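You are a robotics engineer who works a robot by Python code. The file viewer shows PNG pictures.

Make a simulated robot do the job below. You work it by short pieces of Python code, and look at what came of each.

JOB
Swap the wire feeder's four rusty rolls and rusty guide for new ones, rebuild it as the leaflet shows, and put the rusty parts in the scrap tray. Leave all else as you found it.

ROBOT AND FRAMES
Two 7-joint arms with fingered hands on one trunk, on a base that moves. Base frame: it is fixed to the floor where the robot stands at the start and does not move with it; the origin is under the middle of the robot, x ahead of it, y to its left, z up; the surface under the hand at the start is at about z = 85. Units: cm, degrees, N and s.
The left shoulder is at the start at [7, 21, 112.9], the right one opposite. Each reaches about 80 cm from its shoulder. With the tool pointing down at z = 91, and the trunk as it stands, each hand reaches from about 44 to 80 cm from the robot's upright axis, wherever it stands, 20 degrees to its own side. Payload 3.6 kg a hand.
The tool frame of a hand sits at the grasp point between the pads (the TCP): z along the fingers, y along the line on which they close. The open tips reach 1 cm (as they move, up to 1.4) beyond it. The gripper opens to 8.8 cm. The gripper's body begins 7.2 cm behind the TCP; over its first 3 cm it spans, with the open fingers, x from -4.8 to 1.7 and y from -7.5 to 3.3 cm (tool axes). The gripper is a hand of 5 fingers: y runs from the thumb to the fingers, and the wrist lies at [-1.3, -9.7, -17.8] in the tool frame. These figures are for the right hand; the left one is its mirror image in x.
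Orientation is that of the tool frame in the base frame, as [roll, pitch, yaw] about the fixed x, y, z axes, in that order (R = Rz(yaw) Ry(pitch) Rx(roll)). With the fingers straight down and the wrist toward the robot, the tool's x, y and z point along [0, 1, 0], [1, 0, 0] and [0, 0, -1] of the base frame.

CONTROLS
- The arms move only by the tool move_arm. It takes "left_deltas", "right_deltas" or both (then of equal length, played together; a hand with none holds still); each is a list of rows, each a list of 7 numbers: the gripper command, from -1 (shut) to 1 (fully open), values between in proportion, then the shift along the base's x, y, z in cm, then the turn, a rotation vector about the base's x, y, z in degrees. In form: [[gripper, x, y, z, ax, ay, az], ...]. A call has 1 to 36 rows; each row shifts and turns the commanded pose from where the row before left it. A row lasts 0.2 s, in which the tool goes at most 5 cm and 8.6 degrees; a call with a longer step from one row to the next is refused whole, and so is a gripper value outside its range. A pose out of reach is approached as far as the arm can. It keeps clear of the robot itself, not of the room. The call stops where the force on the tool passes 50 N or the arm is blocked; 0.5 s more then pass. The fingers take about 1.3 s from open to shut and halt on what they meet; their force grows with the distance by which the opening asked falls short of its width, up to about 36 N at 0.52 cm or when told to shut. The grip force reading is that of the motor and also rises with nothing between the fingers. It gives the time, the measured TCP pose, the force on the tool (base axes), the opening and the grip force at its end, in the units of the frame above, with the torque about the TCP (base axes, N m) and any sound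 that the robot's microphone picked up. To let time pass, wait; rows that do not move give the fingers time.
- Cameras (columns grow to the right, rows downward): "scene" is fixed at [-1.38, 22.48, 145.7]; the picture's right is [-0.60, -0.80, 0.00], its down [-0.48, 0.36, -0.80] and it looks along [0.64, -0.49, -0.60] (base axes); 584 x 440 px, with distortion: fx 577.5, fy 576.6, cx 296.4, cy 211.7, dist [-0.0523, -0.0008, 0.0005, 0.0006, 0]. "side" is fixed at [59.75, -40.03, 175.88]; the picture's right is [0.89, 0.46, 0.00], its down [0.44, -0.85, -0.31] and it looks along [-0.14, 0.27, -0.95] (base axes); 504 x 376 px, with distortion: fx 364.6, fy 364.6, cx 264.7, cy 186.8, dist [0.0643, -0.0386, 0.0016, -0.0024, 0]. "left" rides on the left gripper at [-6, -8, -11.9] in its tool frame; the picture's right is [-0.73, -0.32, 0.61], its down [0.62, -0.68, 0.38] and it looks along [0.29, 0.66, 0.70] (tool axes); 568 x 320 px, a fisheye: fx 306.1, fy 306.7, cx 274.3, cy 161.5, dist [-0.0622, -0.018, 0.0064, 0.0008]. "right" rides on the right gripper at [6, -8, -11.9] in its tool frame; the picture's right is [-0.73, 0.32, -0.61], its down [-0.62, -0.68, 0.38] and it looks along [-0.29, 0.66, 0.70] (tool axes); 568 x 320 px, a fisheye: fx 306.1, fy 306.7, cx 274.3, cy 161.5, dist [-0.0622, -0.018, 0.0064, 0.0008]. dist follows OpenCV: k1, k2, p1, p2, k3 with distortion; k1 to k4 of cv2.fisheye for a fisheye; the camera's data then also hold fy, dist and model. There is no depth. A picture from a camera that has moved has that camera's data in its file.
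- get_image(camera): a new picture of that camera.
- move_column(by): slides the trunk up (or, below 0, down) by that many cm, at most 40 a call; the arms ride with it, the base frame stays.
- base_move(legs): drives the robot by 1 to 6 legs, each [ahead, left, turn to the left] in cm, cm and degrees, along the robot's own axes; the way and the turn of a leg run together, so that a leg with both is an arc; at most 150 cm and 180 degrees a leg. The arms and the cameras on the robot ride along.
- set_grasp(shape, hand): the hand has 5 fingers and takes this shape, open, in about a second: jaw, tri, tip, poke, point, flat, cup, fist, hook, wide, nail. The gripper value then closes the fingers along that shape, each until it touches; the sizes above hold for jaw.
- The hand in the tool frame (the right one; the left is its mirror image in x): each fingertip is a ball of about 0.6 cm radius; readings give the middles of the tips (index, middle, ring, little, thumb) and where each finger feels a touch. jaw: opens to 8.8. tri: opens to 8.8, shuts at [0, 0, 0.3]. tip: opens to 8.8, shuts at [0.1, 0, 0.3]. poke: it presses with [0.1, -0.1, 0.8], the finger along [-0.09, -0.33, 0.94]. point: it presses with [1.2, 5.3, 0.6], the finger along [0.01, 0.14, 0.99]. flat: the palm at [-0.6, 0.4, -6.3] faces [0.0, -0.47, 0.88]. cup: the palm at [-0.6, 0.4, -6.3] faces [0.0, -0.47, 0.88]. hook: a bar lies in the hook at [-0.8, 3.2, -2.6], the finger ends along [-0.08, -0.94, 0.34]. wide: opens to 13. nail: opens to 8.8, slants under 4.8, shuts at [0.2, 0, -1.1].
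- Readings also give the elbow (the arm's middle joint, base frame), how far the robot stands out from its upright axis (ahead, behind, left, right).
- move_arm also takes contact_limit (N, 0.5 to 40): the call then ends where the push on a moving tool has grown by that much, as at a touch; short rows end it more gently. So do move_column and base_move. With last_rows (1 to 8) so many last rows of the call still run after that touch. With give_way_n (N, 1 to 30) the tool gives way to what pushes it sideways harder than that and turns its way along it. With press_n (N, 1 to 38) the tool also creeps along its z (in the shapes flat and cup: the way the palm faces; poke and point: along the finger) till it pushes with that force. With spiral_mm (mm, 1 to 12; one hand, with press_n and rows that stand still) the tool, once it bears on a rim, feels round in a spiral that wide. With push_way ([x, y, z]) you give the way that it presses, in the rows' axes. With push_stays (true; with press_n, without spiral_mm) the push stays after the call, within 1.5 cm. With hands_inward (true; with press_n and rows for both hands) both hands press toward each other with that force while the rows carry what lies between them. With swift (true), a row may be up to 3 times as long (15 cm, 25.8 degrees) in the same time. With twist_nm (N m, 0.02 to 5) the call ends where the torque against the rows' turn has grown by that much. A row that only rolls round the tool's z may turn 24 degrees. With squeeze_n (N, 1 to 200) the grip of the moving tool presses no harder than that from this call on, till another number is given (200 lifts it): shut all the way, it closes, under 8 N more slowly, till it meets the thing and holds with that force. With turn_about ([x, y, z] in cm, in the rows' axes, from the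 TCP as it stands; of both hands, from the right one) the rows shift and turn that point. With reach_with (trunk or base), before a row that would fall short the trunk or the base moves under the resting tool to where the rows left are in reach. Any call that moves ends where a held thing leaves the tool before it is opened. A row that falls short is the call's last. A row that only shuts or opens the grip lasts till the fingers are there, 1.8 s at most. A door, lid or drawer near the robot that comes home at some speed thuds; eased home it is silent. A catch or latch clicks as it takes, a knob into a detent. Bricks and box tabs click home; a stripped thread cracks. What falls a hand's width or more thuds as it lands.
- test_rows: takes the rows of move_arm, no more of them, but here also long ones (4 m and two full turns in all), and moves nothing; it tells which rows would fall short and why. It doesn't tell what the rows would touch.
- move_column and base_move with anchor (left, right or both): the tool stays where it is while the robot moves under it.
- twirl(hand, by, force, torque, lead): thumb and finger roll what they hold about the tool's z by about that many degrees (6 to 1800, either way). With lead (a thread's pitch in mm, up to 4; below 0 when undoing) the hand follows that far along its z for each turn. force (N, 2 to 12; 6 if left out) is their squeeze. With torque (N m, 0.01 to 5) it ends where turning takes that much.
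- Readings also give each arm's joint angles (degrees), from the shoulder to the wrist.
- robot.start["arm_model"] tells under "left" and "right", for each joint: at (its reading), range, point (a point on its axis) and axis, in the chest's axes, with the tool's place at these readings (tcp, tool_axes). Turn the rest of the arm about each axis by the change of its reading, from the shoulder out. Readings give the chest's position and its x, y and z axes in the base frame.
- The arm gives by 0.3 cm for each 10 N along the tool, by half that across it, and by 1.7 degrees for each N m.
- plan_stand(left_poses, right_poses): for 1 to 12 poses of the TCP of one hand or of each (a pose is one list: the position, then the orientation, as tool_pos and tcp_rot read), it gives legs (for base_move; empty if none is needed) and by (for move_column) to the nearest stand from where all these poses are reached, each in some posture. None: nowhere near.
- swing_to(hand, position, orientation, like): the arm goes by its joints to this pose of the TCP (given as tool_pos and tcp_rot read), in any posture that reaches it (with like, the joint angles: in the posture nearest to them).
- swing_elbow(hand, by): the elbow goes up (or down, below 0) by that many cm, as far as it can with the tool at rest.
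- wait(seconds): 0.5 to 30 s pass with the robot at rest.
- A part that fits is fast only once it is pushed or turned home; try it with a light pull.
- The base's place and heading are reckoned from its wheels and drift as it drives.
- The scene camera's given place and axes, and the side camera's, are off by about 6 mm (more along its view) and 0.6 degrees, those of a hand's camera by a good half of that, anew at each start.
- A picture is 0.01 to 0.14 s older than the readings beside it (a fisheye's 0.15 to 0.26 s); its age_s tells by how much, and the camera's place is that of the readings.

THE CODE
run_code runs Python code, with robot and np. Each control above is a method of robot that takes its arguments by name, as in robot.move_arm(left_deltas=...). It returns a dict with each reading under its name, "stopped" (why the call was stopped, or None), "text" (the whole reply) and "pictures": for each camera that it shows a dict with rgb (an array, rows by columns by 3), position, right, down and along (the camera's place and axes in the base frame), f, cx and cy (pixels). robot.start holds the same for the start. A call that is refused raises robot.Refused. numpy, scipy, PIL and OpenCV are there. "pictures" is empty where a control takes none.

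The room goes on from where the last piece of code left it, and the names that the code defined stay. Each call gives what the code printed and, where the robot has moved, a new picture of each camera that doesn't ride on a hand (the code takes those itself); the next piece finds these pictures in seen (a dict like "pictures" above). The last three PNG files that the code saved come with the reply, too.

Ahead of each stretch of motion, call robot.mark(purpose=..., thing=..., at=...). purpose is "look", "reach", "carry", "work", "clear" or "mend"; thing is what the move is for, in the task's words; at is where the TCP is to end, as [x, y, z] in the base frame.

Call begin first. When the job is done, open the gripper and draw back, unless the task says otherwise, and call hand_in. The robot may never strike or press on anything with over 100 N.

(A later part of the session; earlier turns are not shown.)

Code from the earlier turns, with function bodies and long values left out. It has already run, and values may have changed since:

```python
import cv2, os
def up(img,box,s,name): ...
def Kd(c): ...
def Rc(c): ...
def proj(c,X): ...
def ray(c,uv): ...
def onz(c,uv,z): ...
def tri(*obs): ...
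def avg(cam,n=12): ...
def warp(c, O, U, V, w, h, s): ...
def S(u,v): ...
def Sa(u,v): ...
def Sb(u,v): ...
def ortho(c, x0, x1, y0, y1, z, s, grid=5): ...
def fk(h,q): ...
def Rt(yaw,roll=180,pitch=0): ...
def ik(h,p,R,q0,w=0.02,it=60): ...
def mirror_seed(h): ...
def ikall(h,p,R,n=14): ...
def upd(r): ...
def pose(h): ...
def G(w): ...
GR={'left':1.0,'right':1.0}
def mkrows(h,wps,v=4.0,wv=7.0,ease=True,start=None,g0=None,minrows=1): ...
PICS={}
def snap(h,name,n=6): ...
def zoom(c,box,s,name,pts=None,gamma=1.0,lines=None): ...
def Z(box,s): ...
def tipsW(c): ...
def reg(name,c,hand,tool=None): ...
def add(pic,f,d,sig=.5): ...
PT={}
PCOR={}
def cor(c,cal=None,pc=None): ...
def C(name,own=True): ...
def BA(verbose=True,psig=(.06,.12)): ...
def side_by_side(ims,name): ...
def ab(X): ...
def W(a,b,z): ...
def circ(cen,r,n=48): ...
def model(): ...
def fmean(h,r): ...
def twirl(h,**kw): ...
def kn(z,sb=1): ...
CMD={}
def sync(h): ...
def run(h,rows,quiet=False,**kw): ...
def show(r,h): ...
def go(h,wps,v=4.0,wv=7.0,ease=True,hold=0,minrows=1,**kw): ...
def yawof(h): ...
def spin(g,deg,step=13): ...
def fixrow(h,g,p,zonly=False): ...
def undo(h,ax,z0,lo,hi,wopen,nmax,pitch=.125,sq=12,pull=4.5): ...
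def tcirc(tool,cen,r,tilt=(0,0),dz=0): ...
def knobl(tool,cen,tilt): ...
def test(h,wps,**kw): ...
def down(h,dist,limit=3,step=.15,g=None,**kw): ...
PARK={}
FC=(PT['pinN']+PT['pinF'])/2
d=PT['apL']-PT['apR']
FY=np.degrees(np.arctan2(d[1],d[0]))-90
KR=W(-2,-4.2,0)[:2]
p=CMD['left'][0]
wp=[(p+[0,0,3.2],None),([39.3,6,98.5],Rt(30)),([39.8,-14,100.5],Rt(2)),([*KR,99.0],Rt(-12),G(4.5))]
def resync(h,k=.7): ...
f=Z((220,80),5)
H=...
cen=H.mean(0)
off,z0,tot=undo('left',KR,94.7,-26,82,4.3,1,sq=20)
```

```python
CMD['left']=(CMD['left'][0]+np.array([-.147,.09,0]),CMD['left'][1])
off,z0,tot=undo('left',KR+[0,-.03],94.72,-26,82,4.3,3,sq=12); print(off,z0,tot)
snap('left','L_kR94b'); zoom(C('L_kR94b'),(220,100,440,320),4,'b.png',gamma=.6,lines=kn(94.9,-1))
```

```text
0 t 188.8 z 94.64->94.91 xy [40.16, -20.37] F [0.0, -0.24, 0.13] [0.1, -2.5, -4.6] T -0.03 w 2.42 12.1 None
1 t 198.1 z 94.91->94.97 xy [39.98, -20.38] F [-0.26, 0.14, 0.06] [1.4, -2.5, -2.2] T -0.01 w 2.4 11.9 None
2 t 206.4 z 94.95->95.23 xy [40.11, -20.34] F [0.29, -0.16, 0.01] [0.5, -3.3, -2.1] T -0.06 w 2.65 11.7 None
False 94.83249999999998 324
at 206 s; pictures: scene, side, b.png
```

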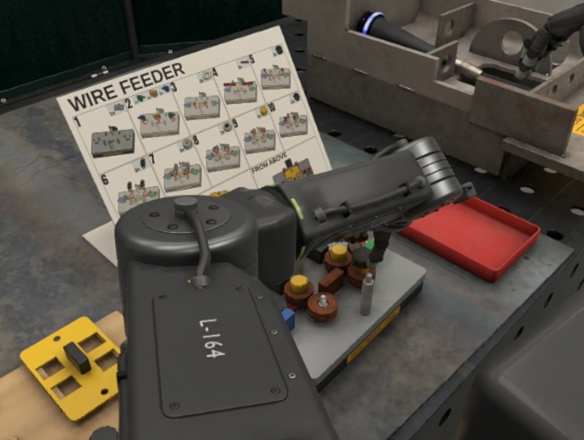

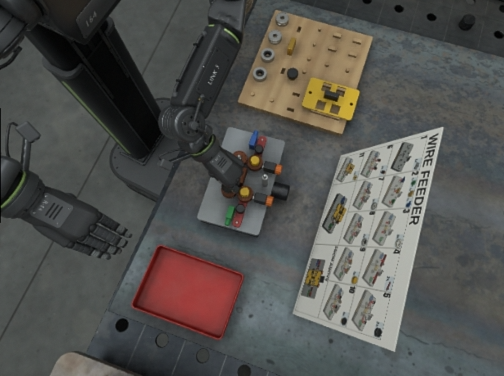

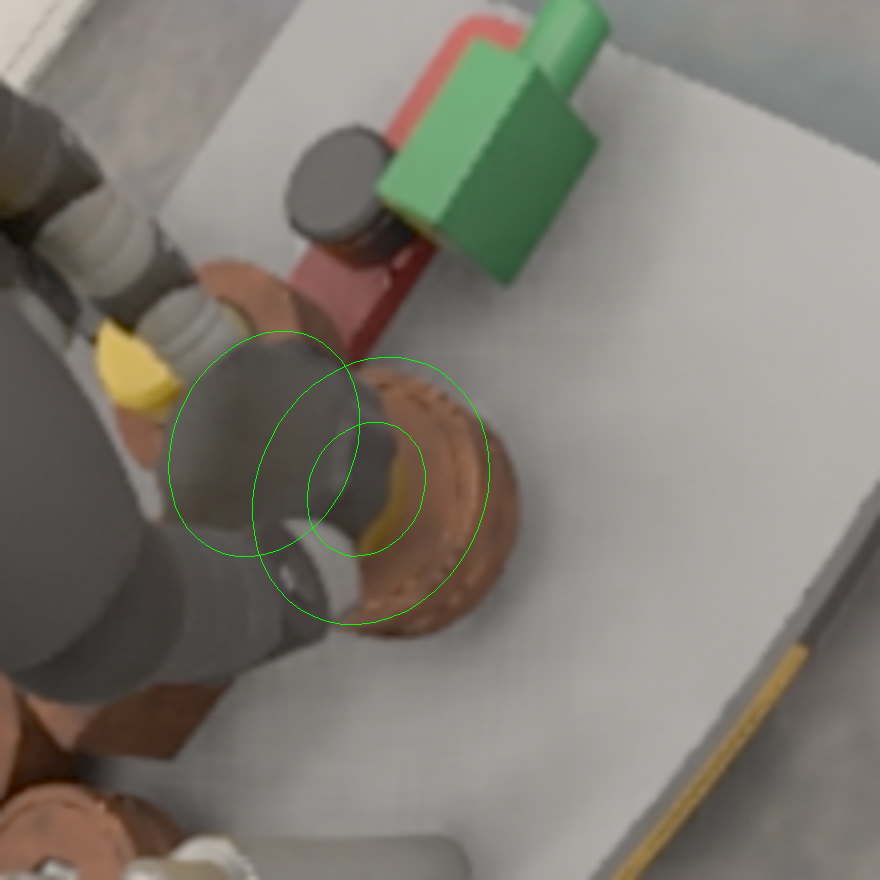

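```python
def undo(h,ax,z0,lo,hi,wopen,nmax,pitch=.125,sq=12,pull=4.5):
    tot=0
    for i in range(nmax):
        if abs(yawof(h)-lo)>3:
            rows=[[G(wopen),0,0,0,0,0,0]] if GR[h]<-.9 else []
            sp=spin(G(wopen),lo-yawof(h),14); d=np.array([*ax,z0])-CMD[h][0]
            rows+=[[G(wopen),*d,0,0,0]]+sp
            r=run(h,rows,quiet=True)
            if r['stopped']: show(r,h); return None,z0,tot
        r=run(h,[[-1,0,0,0,0,0,0]],squeeze_n=sq,quiet=True); za=pose(h)[0][2]; tp=r.get(h+'_touch'); fa=r.get(h+'_mean force')
        r=run(h,spin(-1,hi-lo),press_n=pull,push_way=[0,0,1],quiet=True); zb=pose(h)[0][2]; tot+=hi-lo
        print(i,'t',r['clock'],'z0 %.2f z %.2f->%.2f'%(z0,za,zb),'xy',r[h+'_tool_pos'][:2],'F',fa,r[h+'_wrist_force'],'T',r[h+'_wrist_torque'][2],'w',r[h+'_width'],r[h+'_finger_force'],r['stopped'])
        rise=zb-(za+z0)/2
        z0+=pitch*(hi-lo)/360
        if r['stopped'] or np.hypot(*r[h+'_wrist_force'][:2])>12: return None,z0,tot
        if rise>.65 or (rise>.42 and r[h+'_wrist_force'][2]>-1): return True,z0,tot
    return False,z0,tot
off,z0,tot=undo('left',KR+[0,-.06],94.76,-26,82,4.3,12,sq=12); print(off,z0,tot)
snap('left','L_kR94b'); zoom(C('L_kR94b'),(220,100,440,320),4,'b.png',gamma=.6,lines=kn(94.9,-1))
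```

```text
0 t 214.4 z0 94.76 z 94.87->95.02 xy [40.06, -20.32] F [0.45, -0.06, 0.16] [3.4, -3.5, -3.3] T -0.02 w 2.27 11.9 None
1 t 222.9 z0 94.80 z 94.81->95.00 xy [40.17, -20.52] F [-0.45, 0.19, 0.01] [2.0, -6.3, -2.2] T -0.05 w 2.49 11.9 None
2 t 230.8 z0 94.83 z 95.08->95.18 xy [40.02, -20.37] F [-0.45, -0.72, 0.04] [1.4, -7.1, -2.0] T -0.03 w 2.33 11.9 None
3 t 239.4 z0 94.87 z 94.97->95.21 xy [40.04, -20.41] F [-0.77, -0.52, 0.01] [1.9, -7.1, -2.0] T -0.05 w 2.52 12.0 None
4 t 247.6 z0 94.91 z 95.01->95.08 xy [40.01, -20.41] F [-1.04, -1.07, 0.06] [1.7, -7.7, -4.4] T -0.05 w 2.5 11.9 None
5 t 255.9 z0 94.95 z 95.03->95.32 xy [39.88, -20.5] F [-0.2, -0.17, 0.12] [1.0, -6.8, -2.5] T -0.08 w 2.55 12.1 None
6 t 263.8 z0 94.98 z 95.02->95.20 xy [40.02, -20.44] F [-0.59, -0.49, -0.07] [1.5, -8.4, -4.9] T -0.08 w 2.55 12.2 None
7 t 271.9 z0 95.02 z 95.10->95.31 xy [40.08, -20.29] F [0.28, 0.04, 0.06] [-2.0, -6.0, -4.5] T -0.05 w 2.55 12.2 None
8 t 279.9 z0 95.06 z 95.23->95.35 xy [39.93, -20.53] F [-0.82, -1.04, 0.13] [2.1, -8.1, -2.0] T -0.05 w 2.33 12.8 None
9 t 288.2 z0 95.10 z 95.26->95.66 xy [40.0, -20.15] F [-0.53, -0.26, -0.08] [1.5, -1.3, 0.4] T 0.04 w 2.39 12.4 None
True 95.13499999999995 1080
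at 288 s; pictures: scene, side, b.png
```

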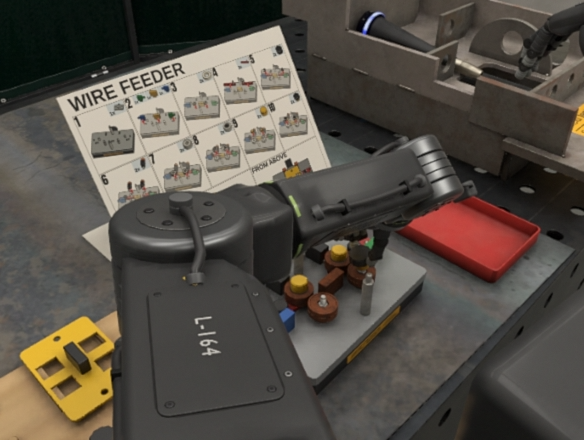

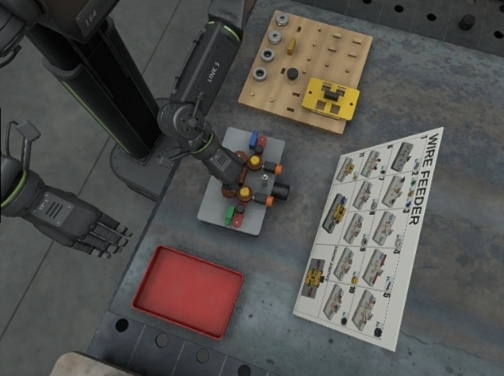

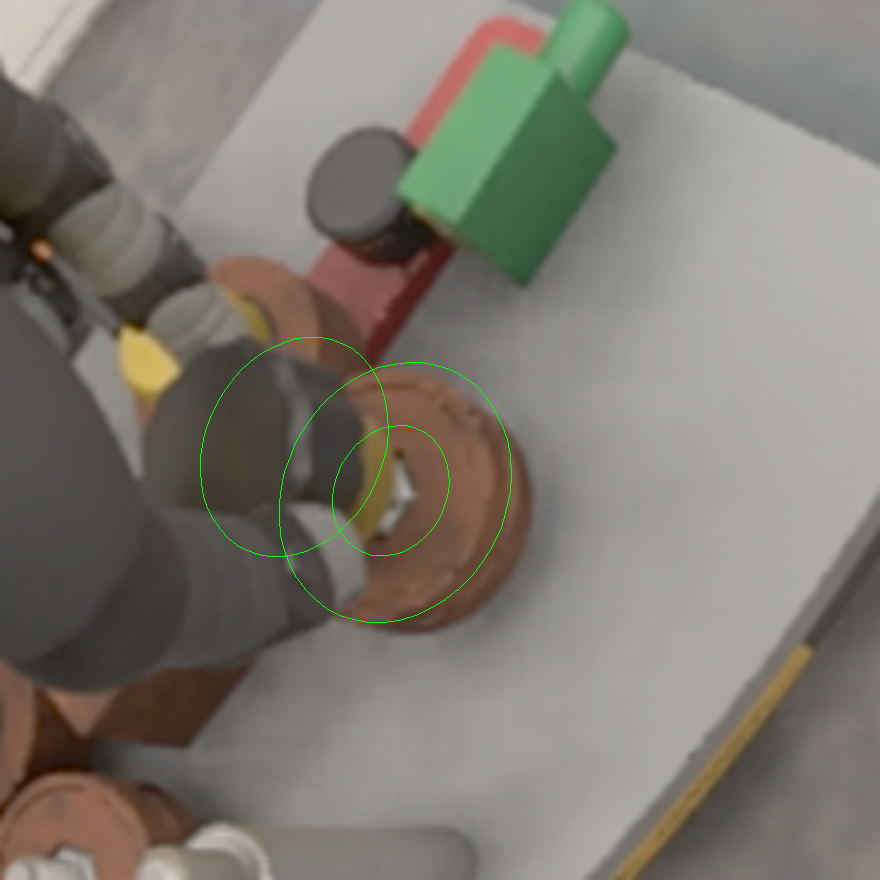

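```python
robot.mark(purpose='carry',thing='right black knob, to the parts board',at=[38,12.8,89.4])
r=run('left',[[-1,0,0,.4,0,0,0]]*2+[[-1,0,0,.8,0,0,0]]*4,contact_limit=6); print(r['left_fingertips'],r.get('left_touch'))
snap('left','L_koffR'); snap('scene','s4',8); snap('right','R4',8)
def around(c,X,half):
    u=proj(c,X)[0]; return (int(u[0]-half),int(u[1]-half),int(u[0]+half),int(u[1]+half))
def views(names,X,L,name,size=3.0,px=520,gamma=.6):
    ims=[]
    for n in names:
        c=C(n); half=int(size*c['f']/np.linalg.norm(np.array(X)-c['position']))
        ims.append(zoom(c,around(c,X,half),px/(2*half),None,gamma=gamma,lines=L))
    side_by_side(ims,name)
T=PICS['L_koffR']['tool']
views(['L_koffR','s4','R4'],T[0]-[0,0,1],knobl(T,[0,-.1,.35],(0,0)),'a.png')
views(['L_koffR','s4','R4'],T[0]-[0,0,1],None,'b.png')
zoom(C('L_koffR'),(220,100,440,320),5,'c.png',gamma=.6)
```

```text
t 291.2 stop None pos [39.86, -20.13, 99.67] rot [-180.0, -0.6, 81.8] F [-0.6, 0.8, -0.6] T [-0.01, 0.01, 0.01] w 2.39 ff 12.0 q [82, -13, -97, 75, 46, -79, 86]
[[-0.03, 1.82, 0.32], [0.68, -0.21, -4.95], [2.03, -0.39, -5.57], [3.02, -0.58, -5.87], [-0.04, -1.75, 0.19]] [[-0.03, 1.54, 0.43], None, None, None, [-0.08, -1.45, 0.25]]
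at 291 s; pictures: scene, side, a.png, b.png, c.png
```

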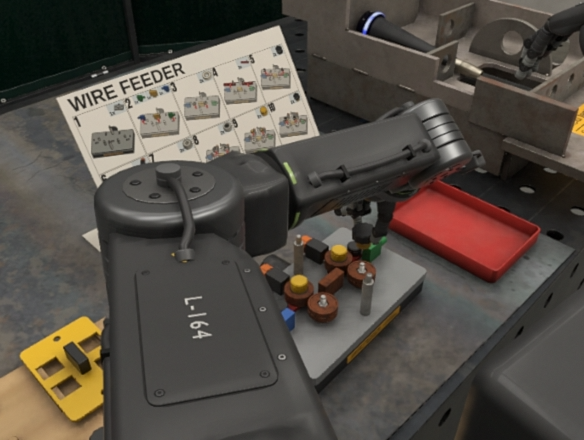

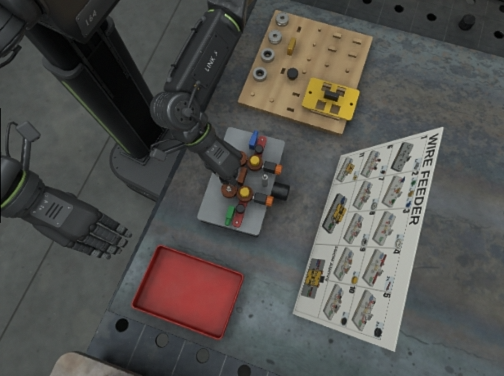

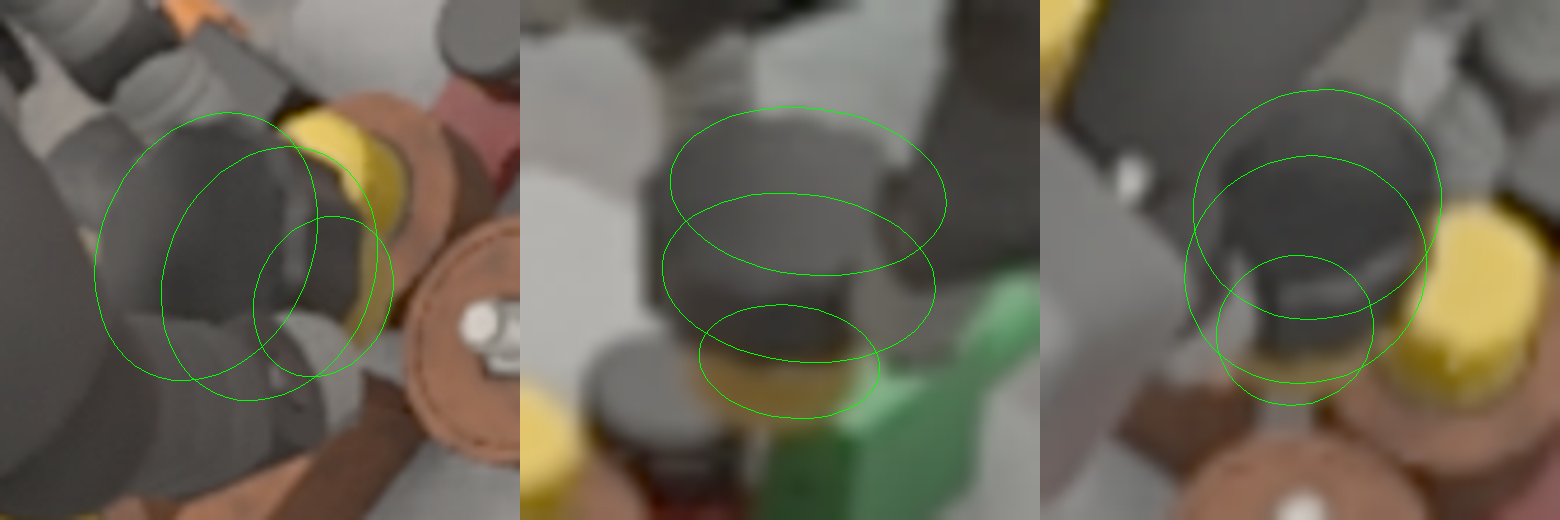

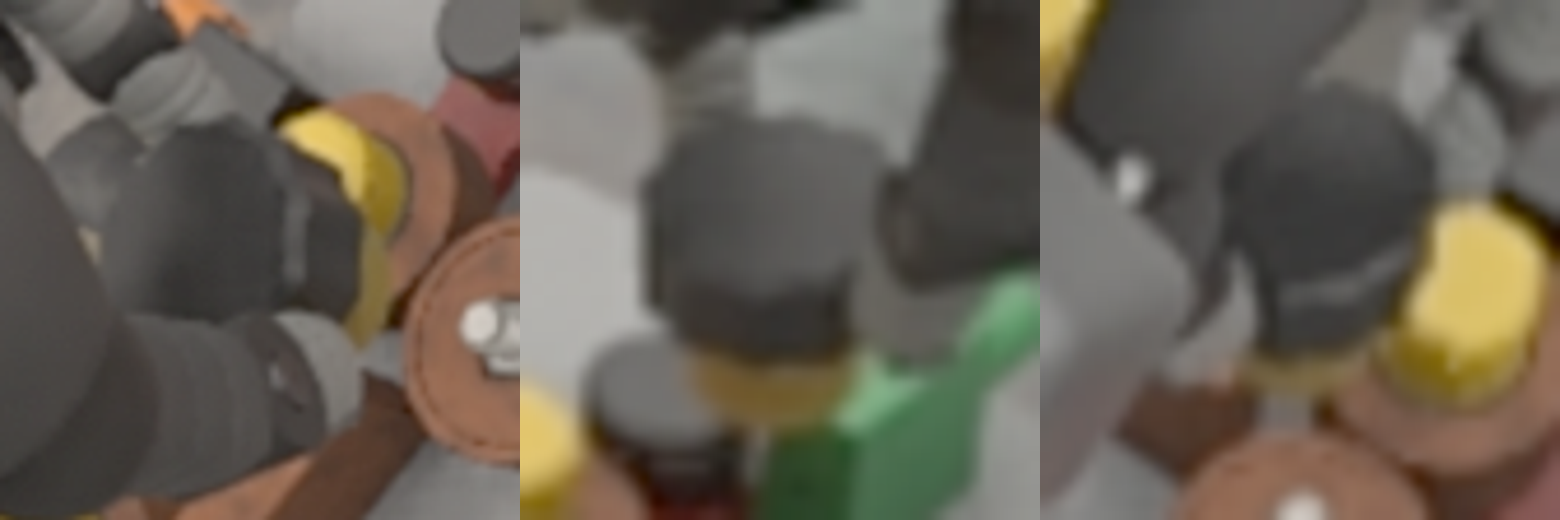

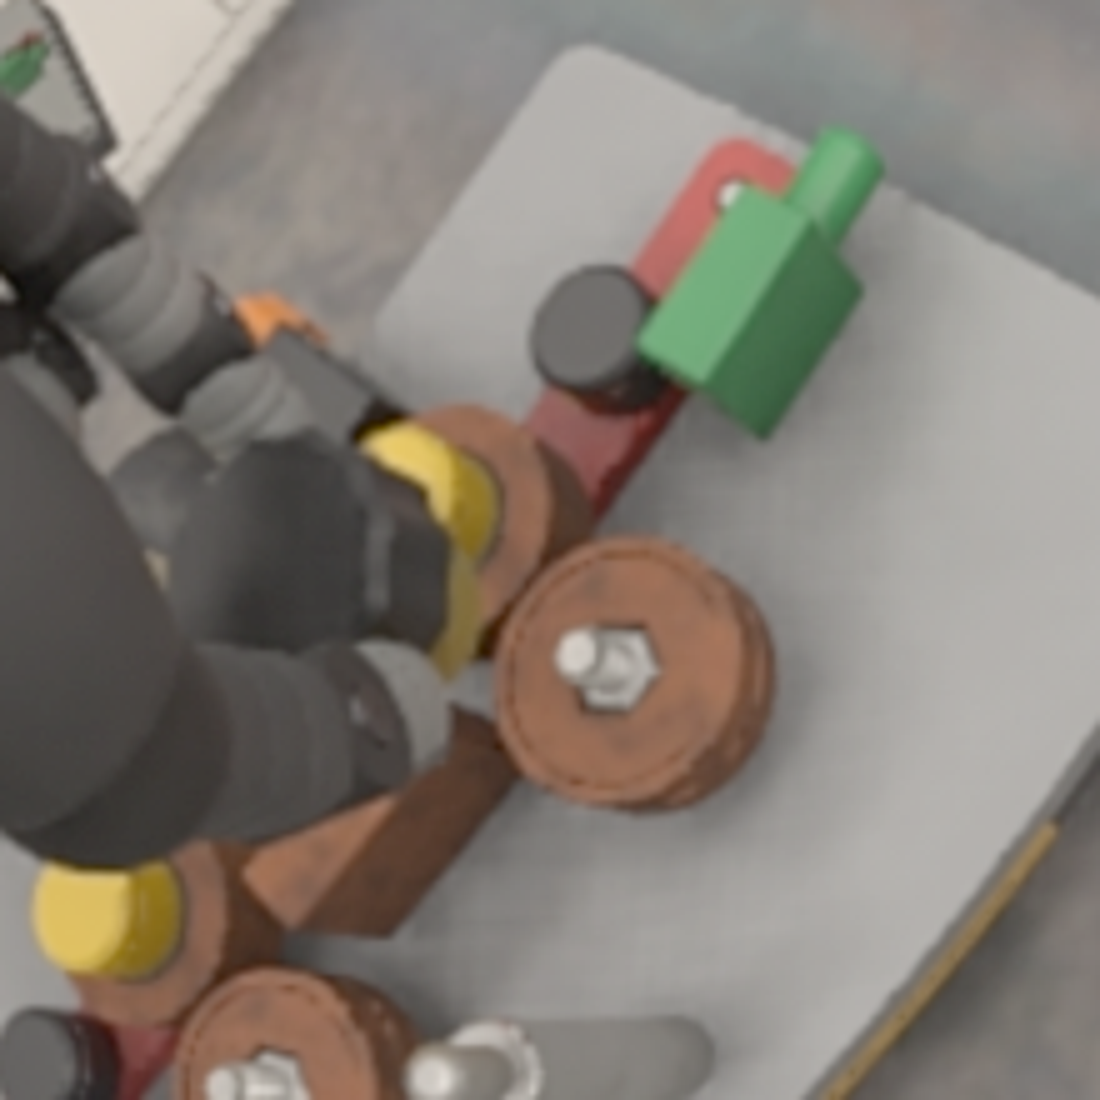

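```python
add('L_koffR',Z((220,100),5),dict(studR=(577,651),akR=(588,327),Gfi=(638,343),Gni=(704,388),yL=(86,908),studL=(226,1090),pinN=(428,1073),gLf=(242,873),gLn=(288,929)))
f=Z((220,100),5)
H=np.array([onz(C('L_koffR'),f(*uv),92.45) for uv in [(645,625),(663,669),(631,714),(585,713)]]); print(H.round(2))
_run=run
def run(h,rows,quiet=False,**kw):
    r=_run(h,rows,quiet,**kw)
    F=np.array(r.get(h+'_mean force') or r[h+'_wrist_force'])
    if np.linalg.norm(F)<2.5:
        p,R=CMD[h]; CMD[h]=(p+.3*(pose(h)[0]-p),R)
    return r
resync('left',.8)
wp=[([39.3,-8,100],Rt(70)),([38.3,8,94.5],Rt(52)),([38.0,12.5,90.1],Rt(50))]
test('left',wp+[([38.0,12.5,89.0],None)])
r=go('left',wp)
snap('left','L_parkA')
r=down('left',1.2,3)
snap('left','L_parkA1'); zoom(C('L_parkA1'),(0,0,568,320),2.5,'a.png',gamma=.8,pts=[PT[k] for k in ['sl1','sl2','peg1','peg0','sl3','roll1']])
```

```text
[[ 40.21 -21.2   92.45]
 [ 39.52 -21.02  92.45]
 [ 39.34 -20.28  92.45]
 [ 39.84 -19.76  92.45]]
every row is in reach
t 294.0 stop None pos [37.97, 12.51, 90.08] rot [179.8, -0.3, 49.8] F [0.4, -0.8, -0.1] T [-0.01, 0.0, -0.02] w 2.37 ff 12.0 q [82, 50, -113, 114, 42, -36, 48]
t 295.6 stop stopped in row 6 (left hand): the force on the tool changed by as much pos [38.11, 12.34, 89.51] rot [-180.0, -0.3, 49.9] F [-0.3, 0.2, 0.9] T [0.01, 0.0, 0.01] w 2.42 ff 12.0 q [81, 50, -113, 113, 42, -36, 48]
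at 296 s; pictures: scene, side, a.png
```

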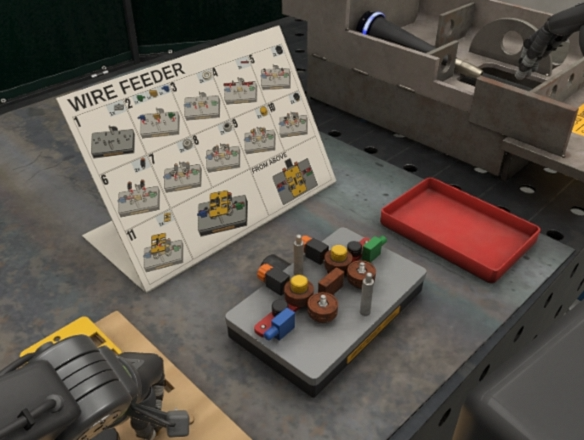

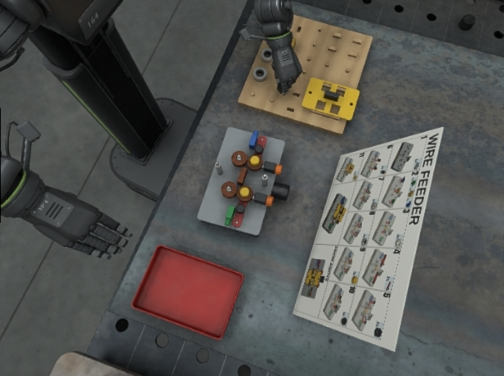

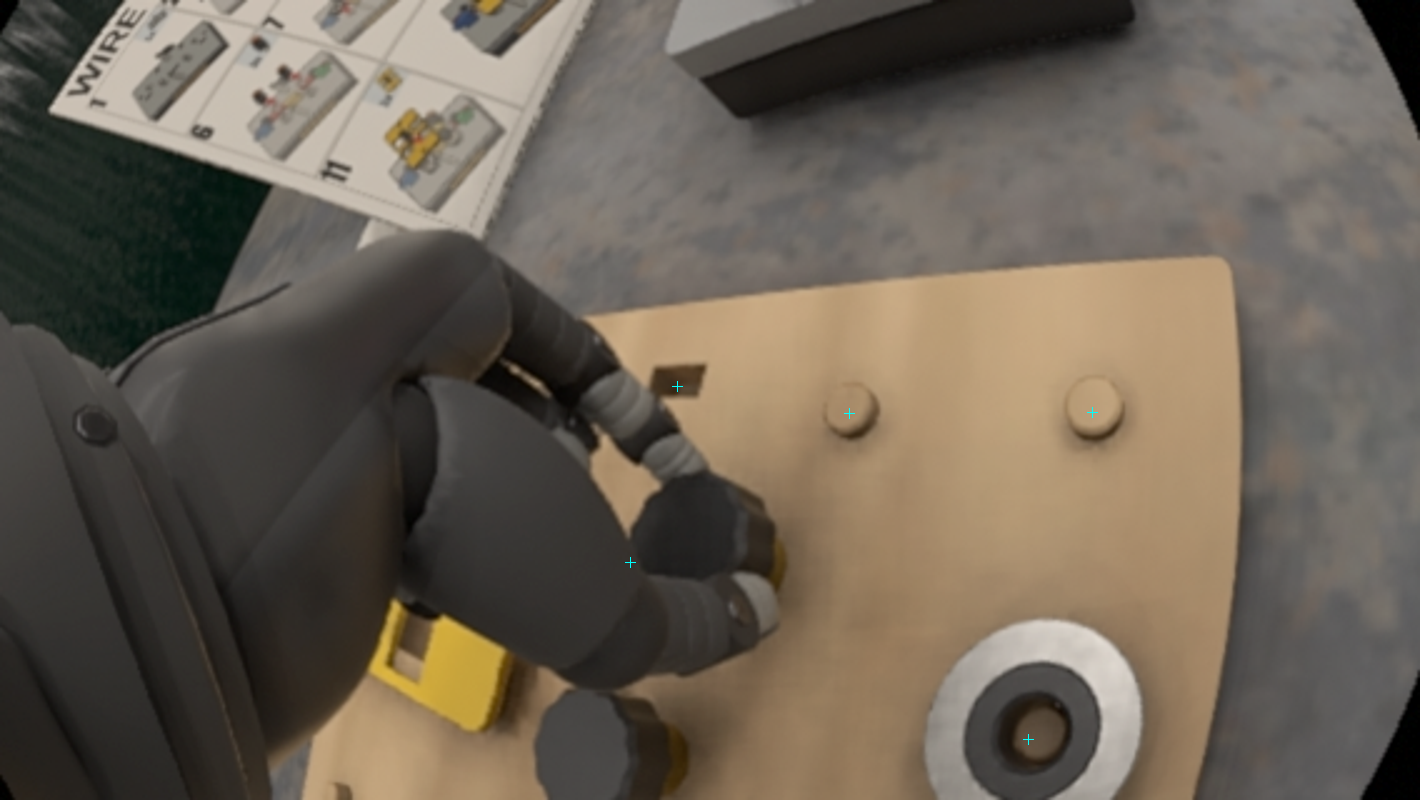

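```python
PARK['kR']=(pose('left')[0].copy(),yawof('left'))
add('L_parkA1',Z((0,0),2.5),dict(sl1=(678,381),peg1=(848,407),peg0=(1093,405),roll1=(1034,730),lTL=(49,110)),.6)
robot.mark(purpose='clear',thing='right black knob',at=[38,12.5,93])
r=run('left',[[G(4.3),0,0,0,0,0,0]],quiet=True)
snap('left','L_parkA2'); zoom(C('L_parkA2'),(200,150,380,320),5,'a.png',gamma=.7)
YL=W(2,4.2,0)[:2]; YR=W(2,-4.2,0)[:2]
robot.mark(purpose='reach',thing='left yellow cap',at=[*YL.round(1),93.6])
p=CMD['left'][0]
r=go('left',[(p+[0,0,3.0],None),([39.5,3,97.5],Rt(32)),([41.8,-8.5,98.5],Rt(14),G(3.6)),([*YL,97.0],Rt(FY),G(3.5))])
def capl(sb,z=93.75): return [circ(W(2,4.2*sb,z),1.1),circ(W(2,4.2*sb,92.42),1.1),circ(W(2,4.2*sb,92.42),2.0)]
snap('left','L_yL97'); zoom(C('L_yL97'),(220,80,500,320),5,'b.png',lines=capl(1)+capl(-1),pts=[W(-2,4.2,93.6),W(-2,-4.2,93.6),PT['pinN']],gamma=.7)
```

```text
t 299.7 stop None pos [42.27, -11.32, 96.92] rot [-179.9, -0.2, 11.7] F [-0.4, 0.0, 0.1] T [-0.04, -0.02, 0.01] w 3.49 ff 0.0 q [87, 10, -105, 78, 99, -38, -15]
at 300 s; pictures: scene, side, a.png, b.png
```

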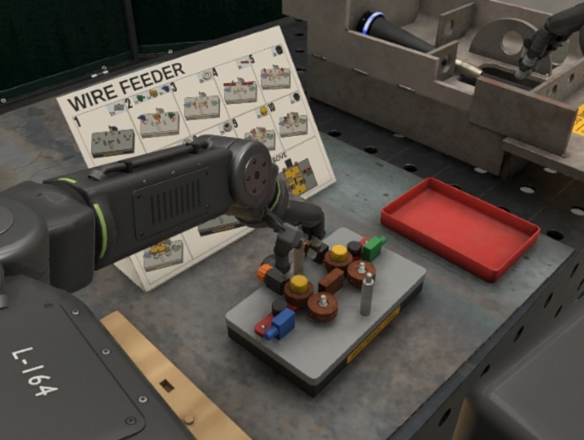

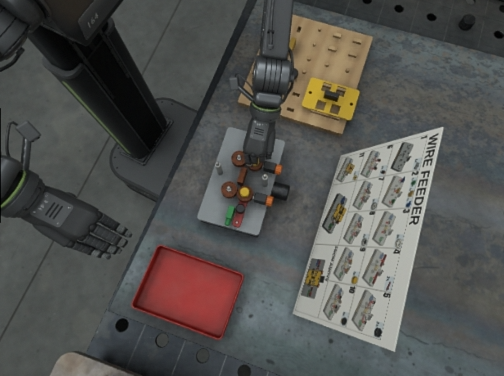

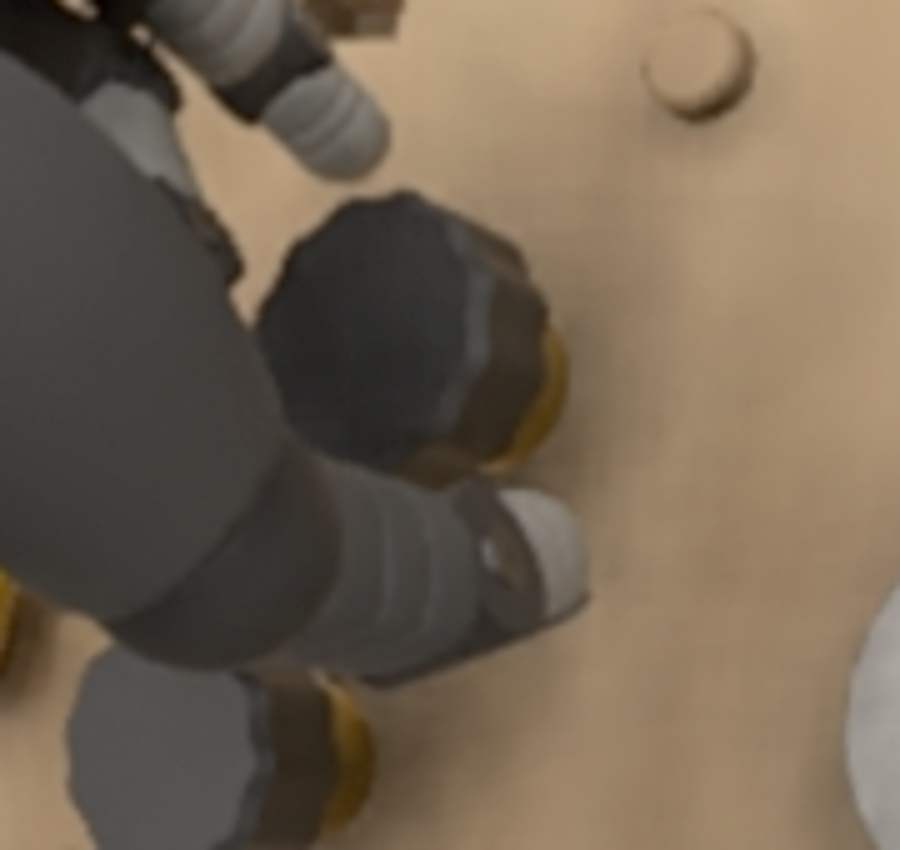

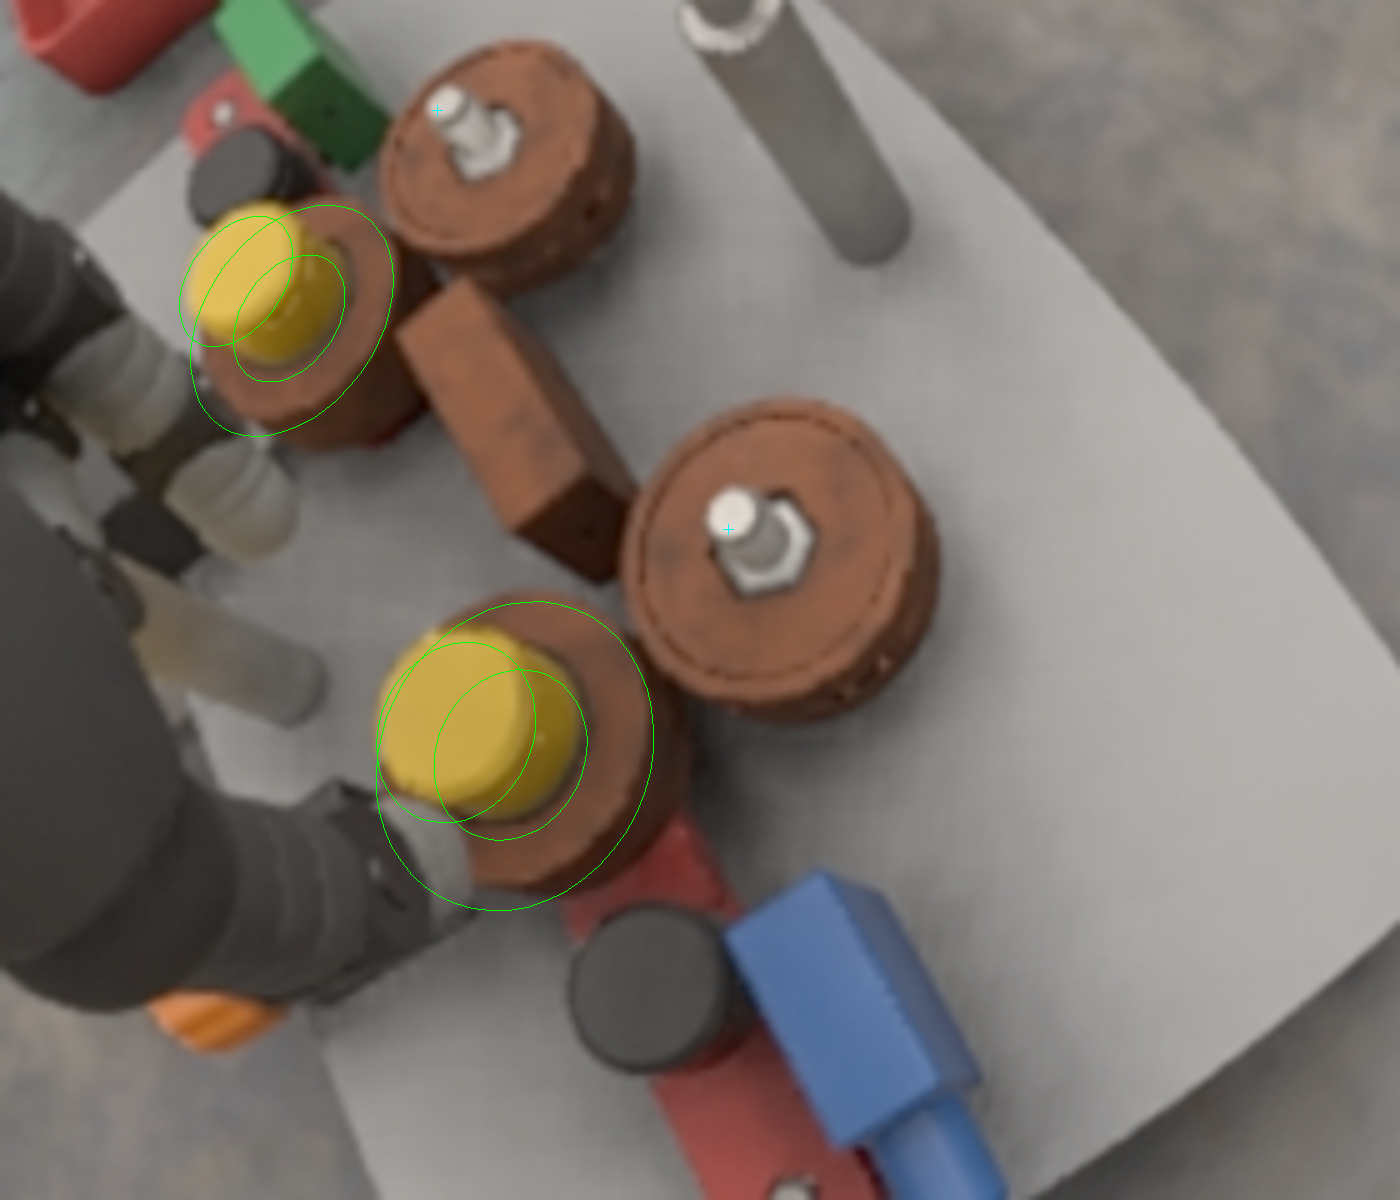

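```python
add('L_yL97',Z((220,80),5),dict(studL=(731,513),studR=(446,102),yL=(454,714),yR=(243,268),akL=(646,985),apR=(225,113),gRn=(462,279),gRf=(398,327),gLf=(512,533),gLn=(585,471),Gfi=(269,100),Gni=(321,54)))
snap('scene','s5',8)
add('s5',Z((0,0),1),{})
d=(PICS['s5']['rgb'].astype(float).mean(2),PICS['scene2']['rgb'].astype(float).mean(2))
for box in [(225,315,330,395),(350,265,430,330)]:
    a,b=[x[box[1]:box[3],box[0]:box[2]].astype(np.float32) for x in d]; print('scene shift',cv2.phaseCorrelate(a,b,cv2.createHanningWindow(a.shape[::-1],cv2.CV_32F)))
add('L_kR99',Z((220,80),5),{})
BA(psig=(.1,.2))
FC=(PT['pinN']+PT['pinF'])/2; d=PT['apL']-PT['apR']; FY=np.degrees(np.arctan2(d[1],d[0]))-90; print(FC,FY)
for k in ['studL','studR','yL','yR','gLf','gRn']: print(k,PT[k].round(2),ab(PT[k])[0])
print(CMD['left'][0])
```

```text
scene shift ((-0.01805907424494535, 0.13721150955741024), 0.9357982805481664)
scene shift ((0.021321272276395575, 0.016147919980646464), 0.922508113582929)
left [ 0.12  0.25  0.08 -0.09  0.06  0.16]
right [ 0.11 -0.34 -0.58  0.16  0.01 -0.24]
scene [-0.08  0.06  0.13 -0.32 -0.17  0.35]
side [-0.09 -0.21  0.01  0.1  -0.17 -0.1 ]
L1 rms 0.29 worst FLfr 0.6 [-0.07 -0.01 -0.02  0.01  0.14  0.  ]
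L_cov105 rms 0.40 worst akR 0.7 [ 0.03 -0.04 -0.07  0.08  0.01  0.12]
L_cov98 rms 0.43 worst NRfr 1.0 [ 0.09 -0.12  0.06 -0.12 -0.07 -0.09]
L_k100 rms 0.64 worst akR 1.5 [ 0.01  0.06  0.01  0.01  0.12 -0.09]
L_kR99 rms 0.59 worst gLn 1.0 [ 0.03 -0.06 -0.08 -0.14  0.04  0.03]
L_koff rms 0.50 worst gLn 0.9 [-0.21 -0.08 -0.09  0.02  0.03  0.03]
L_koffR rms 0.66 worst studL 1.3 [ 0.    0.03  0.03  0.02 -0.16 -0.03]
L_parkA1 rms 0.27 worst peg1 0.4 [-0.    0.06 -0.06 -0.03  0.1   0.02]
L_parkB rms 0.30 worst lTL 0.5 [ 0.02  0.15  0.03  0.09 -0.19 -0.02]
L_rail rms 0.21 worst lBR 0.4 [-0.   -0.24  0.06  0.08  0.14  0.14]
L_yL97 rms 0.40 worst gRn 0.8 [ 0.06  0.2   0.08 -0.03 -0.01  0.07]
R1 rms 0.37 worst Gni 0.8 [-0.02  0.02  0.06  0.03  0.08 -0.03]
R2 rms 0.33 worst Gni 0.7 [-0.02 -0.01 -0.01  0.06  0.02 -0.09]
R3 rms 0.51 worst gRn 1.1 [ 0.04  0.01 -0.01 -0.06 -0.06  0.03]
s3a rms 0.63 worst yL 0.8 
scene rms 0.49 worst NRfr 0.9 
scene2 rms 0.36 worst gRn 0.7 
side rms 0.38 worst lBR 0.9 
side3 rms 0.29 worst akR 0.7 
tips [[0.3, -1.4], [-0.5, -0.8], [-1.5, 1.2], [1.5, 0.7], [1.6, -2.2]]
[ 41.2465966  -15.93317407  96.75371334] 11.624201615038345
studL [ 38.46 -12.24  93.57] [-1.99  4.17 93.57]
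studR [ 40.12 -20.44  93.55] [-2.01 -4.19 93.55]
yL [ 42.41 -11.45  93.75] [ 2.04  4.16 93.75]
yR [ 43.97 -19.61  93.79] [ 1.93 -4.15 93.79]
gLf [ 41.46 -13.88  92.81] [ 0.62  1.97 92.81]
gRn [ 41.   -17.99  92.83] [-0.66 -1.96 92.83]
[ 42.34398862 -11.36563845  96.976     ]
at 300 s; pictures: none, as the robot has not moved
```

```python
def true_pos(pic): return PICS[pic]['tool'][0]+PCOR[pic][:3]
def setcmd(h,pic,k=.85):
    p,R=CMD[h]; CMD[h]=(p+k*(true_pos(pic)-p),R)
YL=W(2,4.18,0)[:2]; YR=W(1.97,-4.18,0)[:2]
setcmd('left','L_yL97')
r=go('left',[([*YL,93.55],None,G(3.4))],v=1.8)
r=run('left',[[-1,0,0,0,0,0,0]],squeeze_n=22); print(r['left_fingertips'],r.get('left_touch'))
snap('left','L_yLg')
robot.mark(purpose='work',thing='left yellow cap, pull it off',at=[*YL.round(1),96])
r=run('left',[[-1,0,0,.2,0,0,0]]*7,contact_limit=14); print(r['left_fingertips'],r.get('left_touch'))
snap('left','L_yLp')
side_by_side([zoom(C(n),(220,140,380,290),4.5,None,gamma=.7) for n in ['L_yLg','L_yLp']],'a.png')
```

```text
t 300.9 stop None pos [42.43, -11.64, 93.67] rot [-179.9, -0.3, 11.8] F [-0.6, -0.2, -0.4] T [-0.02, -0.05, 0.01] w 3.49 ff 0.0 q [83, 9, -106, 75, 97, -36, -16]
t 302.6 stop None pos [42.39, -11.65, 93.64] rot [-179.9, -0.3, 11.8] F [-0.37, -0.23, 0.2] T [-0.03, 0.0, 0.0] w 1.36 ff 22.7 q [83, 9, -106, 76, 97, -36, -16]
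[[0.05, 1.12, 0.29], [0.66, -0.34, -4.56], [2.12, -0.57, -5.11], [3.01, -0.65, -5.55], [-0.19, -1.57, 0.21]] [[-0.03, 0.9, 0.32], None, None, None, [0.01, -1.23, 0.24]]
t 304.5 stop None pos [42.49, -11.66, 95.15] rot [-179.9, -0.3, 11.8] F [0.0, 0.4, 1.0] T [0.01, 0.0, 0.02] w 1.26 ff 21.8 q [84, 9, -105, 76, 98, -37, -16]
  >> ['heard: pop']
[[-0.1, 1.09, 0.31], [0.7, -0.18, -4.91], [2.16, -0.46, -5.49], [3.1, -0.53, -5.87], [-0.19, -1.57, 0.21]] [[0.0, 0.98, 0.3], None, None, None, [-0.07, -1.25, 0.2]]
at 305 s; pictures: scene, side, a.png
```

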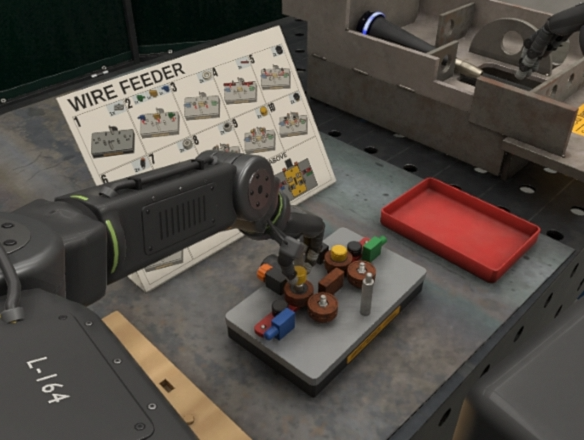

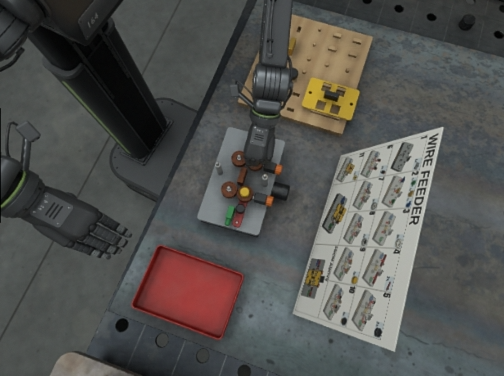

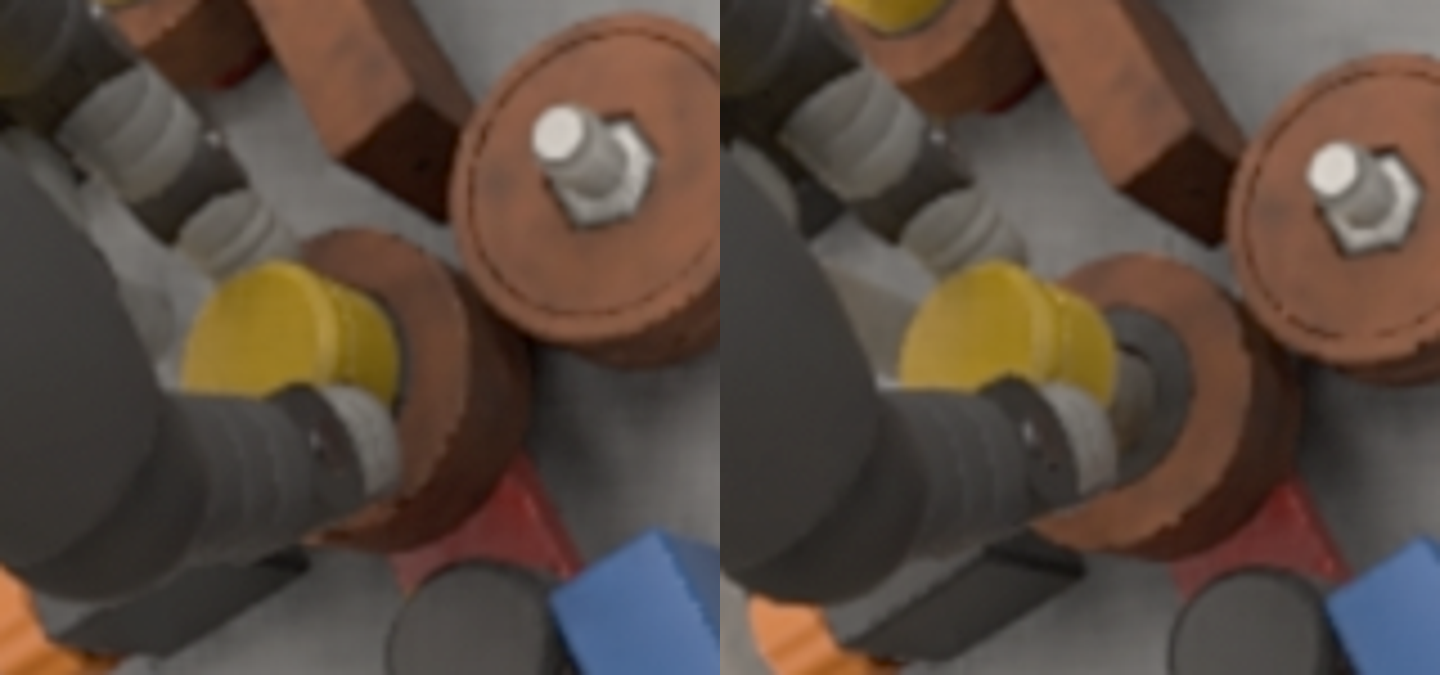

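```python
for n,c in PICS.items():
    if c['hand']=='left':
        p,R=c['tool']; print(n,((c['position']-p)@R).round(2),(Rc(c)@R)[2].round(4),PCOR[n].round(2) if n in PCOR else '')
```

```text
L_cov105 [ -5.9   -8.05 -11.91] [0.2902 0.6582 0.6947] [ 0.03 -0.04 -0.07  0.08  0.01  0.12]
L1 [ -5.91  -8.03 -12.08] [0.2886 0.6569 0.6966] [-0.07 -0.01 -0.02  0.01  0.14  0.  ]
L_cov98 [ -5.93  -8.   -11.98] [0.2926 0.6558 0.6959] [ 0.09 -0.12  0.06 -0.12 -0.07 -0.09]
L_covgrip [ -5.93  -8.   -11.96] [0.2928 0.6565 0.6952] 
L_covup [ -6.14  -8.08 -11.94] [0.2905 0.6559 0.6967] 
L_rail [ -6.04  -7.87 -12.  ] [0.2883 0.6582 0.6955] [-0.   -0.24  0.06  0.08  0.14  0.14]
L_k100 [ -6.    -7.99 -11.95] [0.2896 0.6578 0.6953] [ 0.01  0.06  0.01  0.01  0.12 -0.09]
L_k94 [ -5.98  -8.14 -12.05] [0.2896 0.6563 0.6967] 
L_kgrip [ -5.96  -8.15 -12.04] [0.2892 0.6566 0.6966] 
L_kpull [ -5.94  -8.06 -11.95] [0.2875 0.6556 0.6982] 
L_kpull2 [ -5.97  -8.09 -11.93] [0.2895 0.6573 0.6958] 
L_kturn [ -6.02  -7.96 -11.96] [0.2898 0.6579 0.6951] 
L_ktw1 [ -5.89  -7.93 -11.88] [0.29   0.6577 0.6952] 
L_k_m45 [ -6.04  -8.13 -11.77] [0.2894 0.6559 0.6972] 
L_ks [ -5.95  -8.15 -11.91] [0.289  0.6587 0.6947] 
L_koff [ -5.96  -7.92 -11.94] [0.2912 0.6575 0.6949] [-0.21 -0.08 -0.09  0.02  0.03  0.03]
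L_parkB [ -5.83  -8.06 -11.98] [0.2885 0.6558 0.6976] [ 0.02  0.15  0.03  0.09 -0.19 -0.02]
L_parkB2 [ -6.08  -8.02 -11.94] [0.2893 0.6565 0.6966] 
L_kR99 [ -5.97  -8.03 -11.99] [0.2909 0.6552 0.6972] [ 0.03 -0.06 -0.08 -0.14  0.04  0.03]
L_kR94 [ -6.02  -8.02 -11.73] [0.2895 0.6583 0.6948] 
L_kR94b [ -5.87  -8.03 -12.05] [0.2907 0.6565 0.696 ] 
L_koffR [ -6.02  -8.11 -11.93] [0.2896 0.6575 0.6956] [ 0.    0.03  0.03  0.02 -0.16 -0.03]
L_parkA [ -6.01  -7.88 -11.83] [0.2901 0.657  0.6958] 
L_parkA1 [ -5.91  -8.08 -12.05] [0.2879 0.6594 0.6944] [-0.    0.06 -0.06 -0.03  0.1   0.02]
L_parkA2 [ -5.82  -8.15 -11.92] [0.2892 0.6574 0.6958] 
L_yL97 [ -5.93  -8.07 -12.03] [0.2902 0.6569 0.6959] [ 0.06  0.2   0.08 -0.03 -0.01  0.07]
L_yLg [ -6.03  -7.97 -11.96] [0.2884 0.6572 0.6964] 
L_yLp [ -6.    -7.97 -11.87] [0.2891 0.6554 0.6978]
at 305 s; pictures: none, as the robot has not moved
```

```python
MOUNT={'left':np.array([-5.96,-8.03,-11.95]),'right':np.array([5.96,-8.03,-11.95])}
RM={'left':np.mean([Rc(c)@c['tool'][1] for c in PICS.values() if c['hand']=='left'],0)}
u,s_,vt=np.linalg.svd(RM['left']); RM['left']=u@vt
RM['right']=RM['left']*np.array([-1,1,1])*np.array([[-1],[1],[1]]); print(RM['right'].round(3))
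def toolcam(pic):
    c=dict(PICS[pic]); h=c['hand']; c['position']=MOUNT[h]; c['right'],c['down'],c['along']=RM[h]; return cor(c)
def tz(pic,uv,z): return onz(toolcam(pic),uv,z)
def tcap(cen,z=-.15): return [circ([*cen,z],1.1),circ([*cen,z+1.35],1.1)]
ims=[]
for n in ['L_yLg','L_yLp']:
    ims.append(zoom(toolcam(n),(240,165,330,260),8,None,gamma=.7,lines=tcap([-.05,-.22]),pts=np.array(PICS[n]['tips'])[[0,4]]))
side_by_side(ims,'a.png')
side_by_side([zoom(C(n),(220,120,400,300),4.2,None,gamma=.7,lines=capl(1),pts=[PT['studL'],PT['gLf'],PT['gLn'],PT['akL']]) for n in ['L_yLg','L_yLp']],'b.png')
```

```text
[[-0.726  0.323 -0.607]
 [-0.624 -0.681  0.383]
 [-0.29   0.657  0.696]]
at 305 s; pictures: a.png, b.png
```

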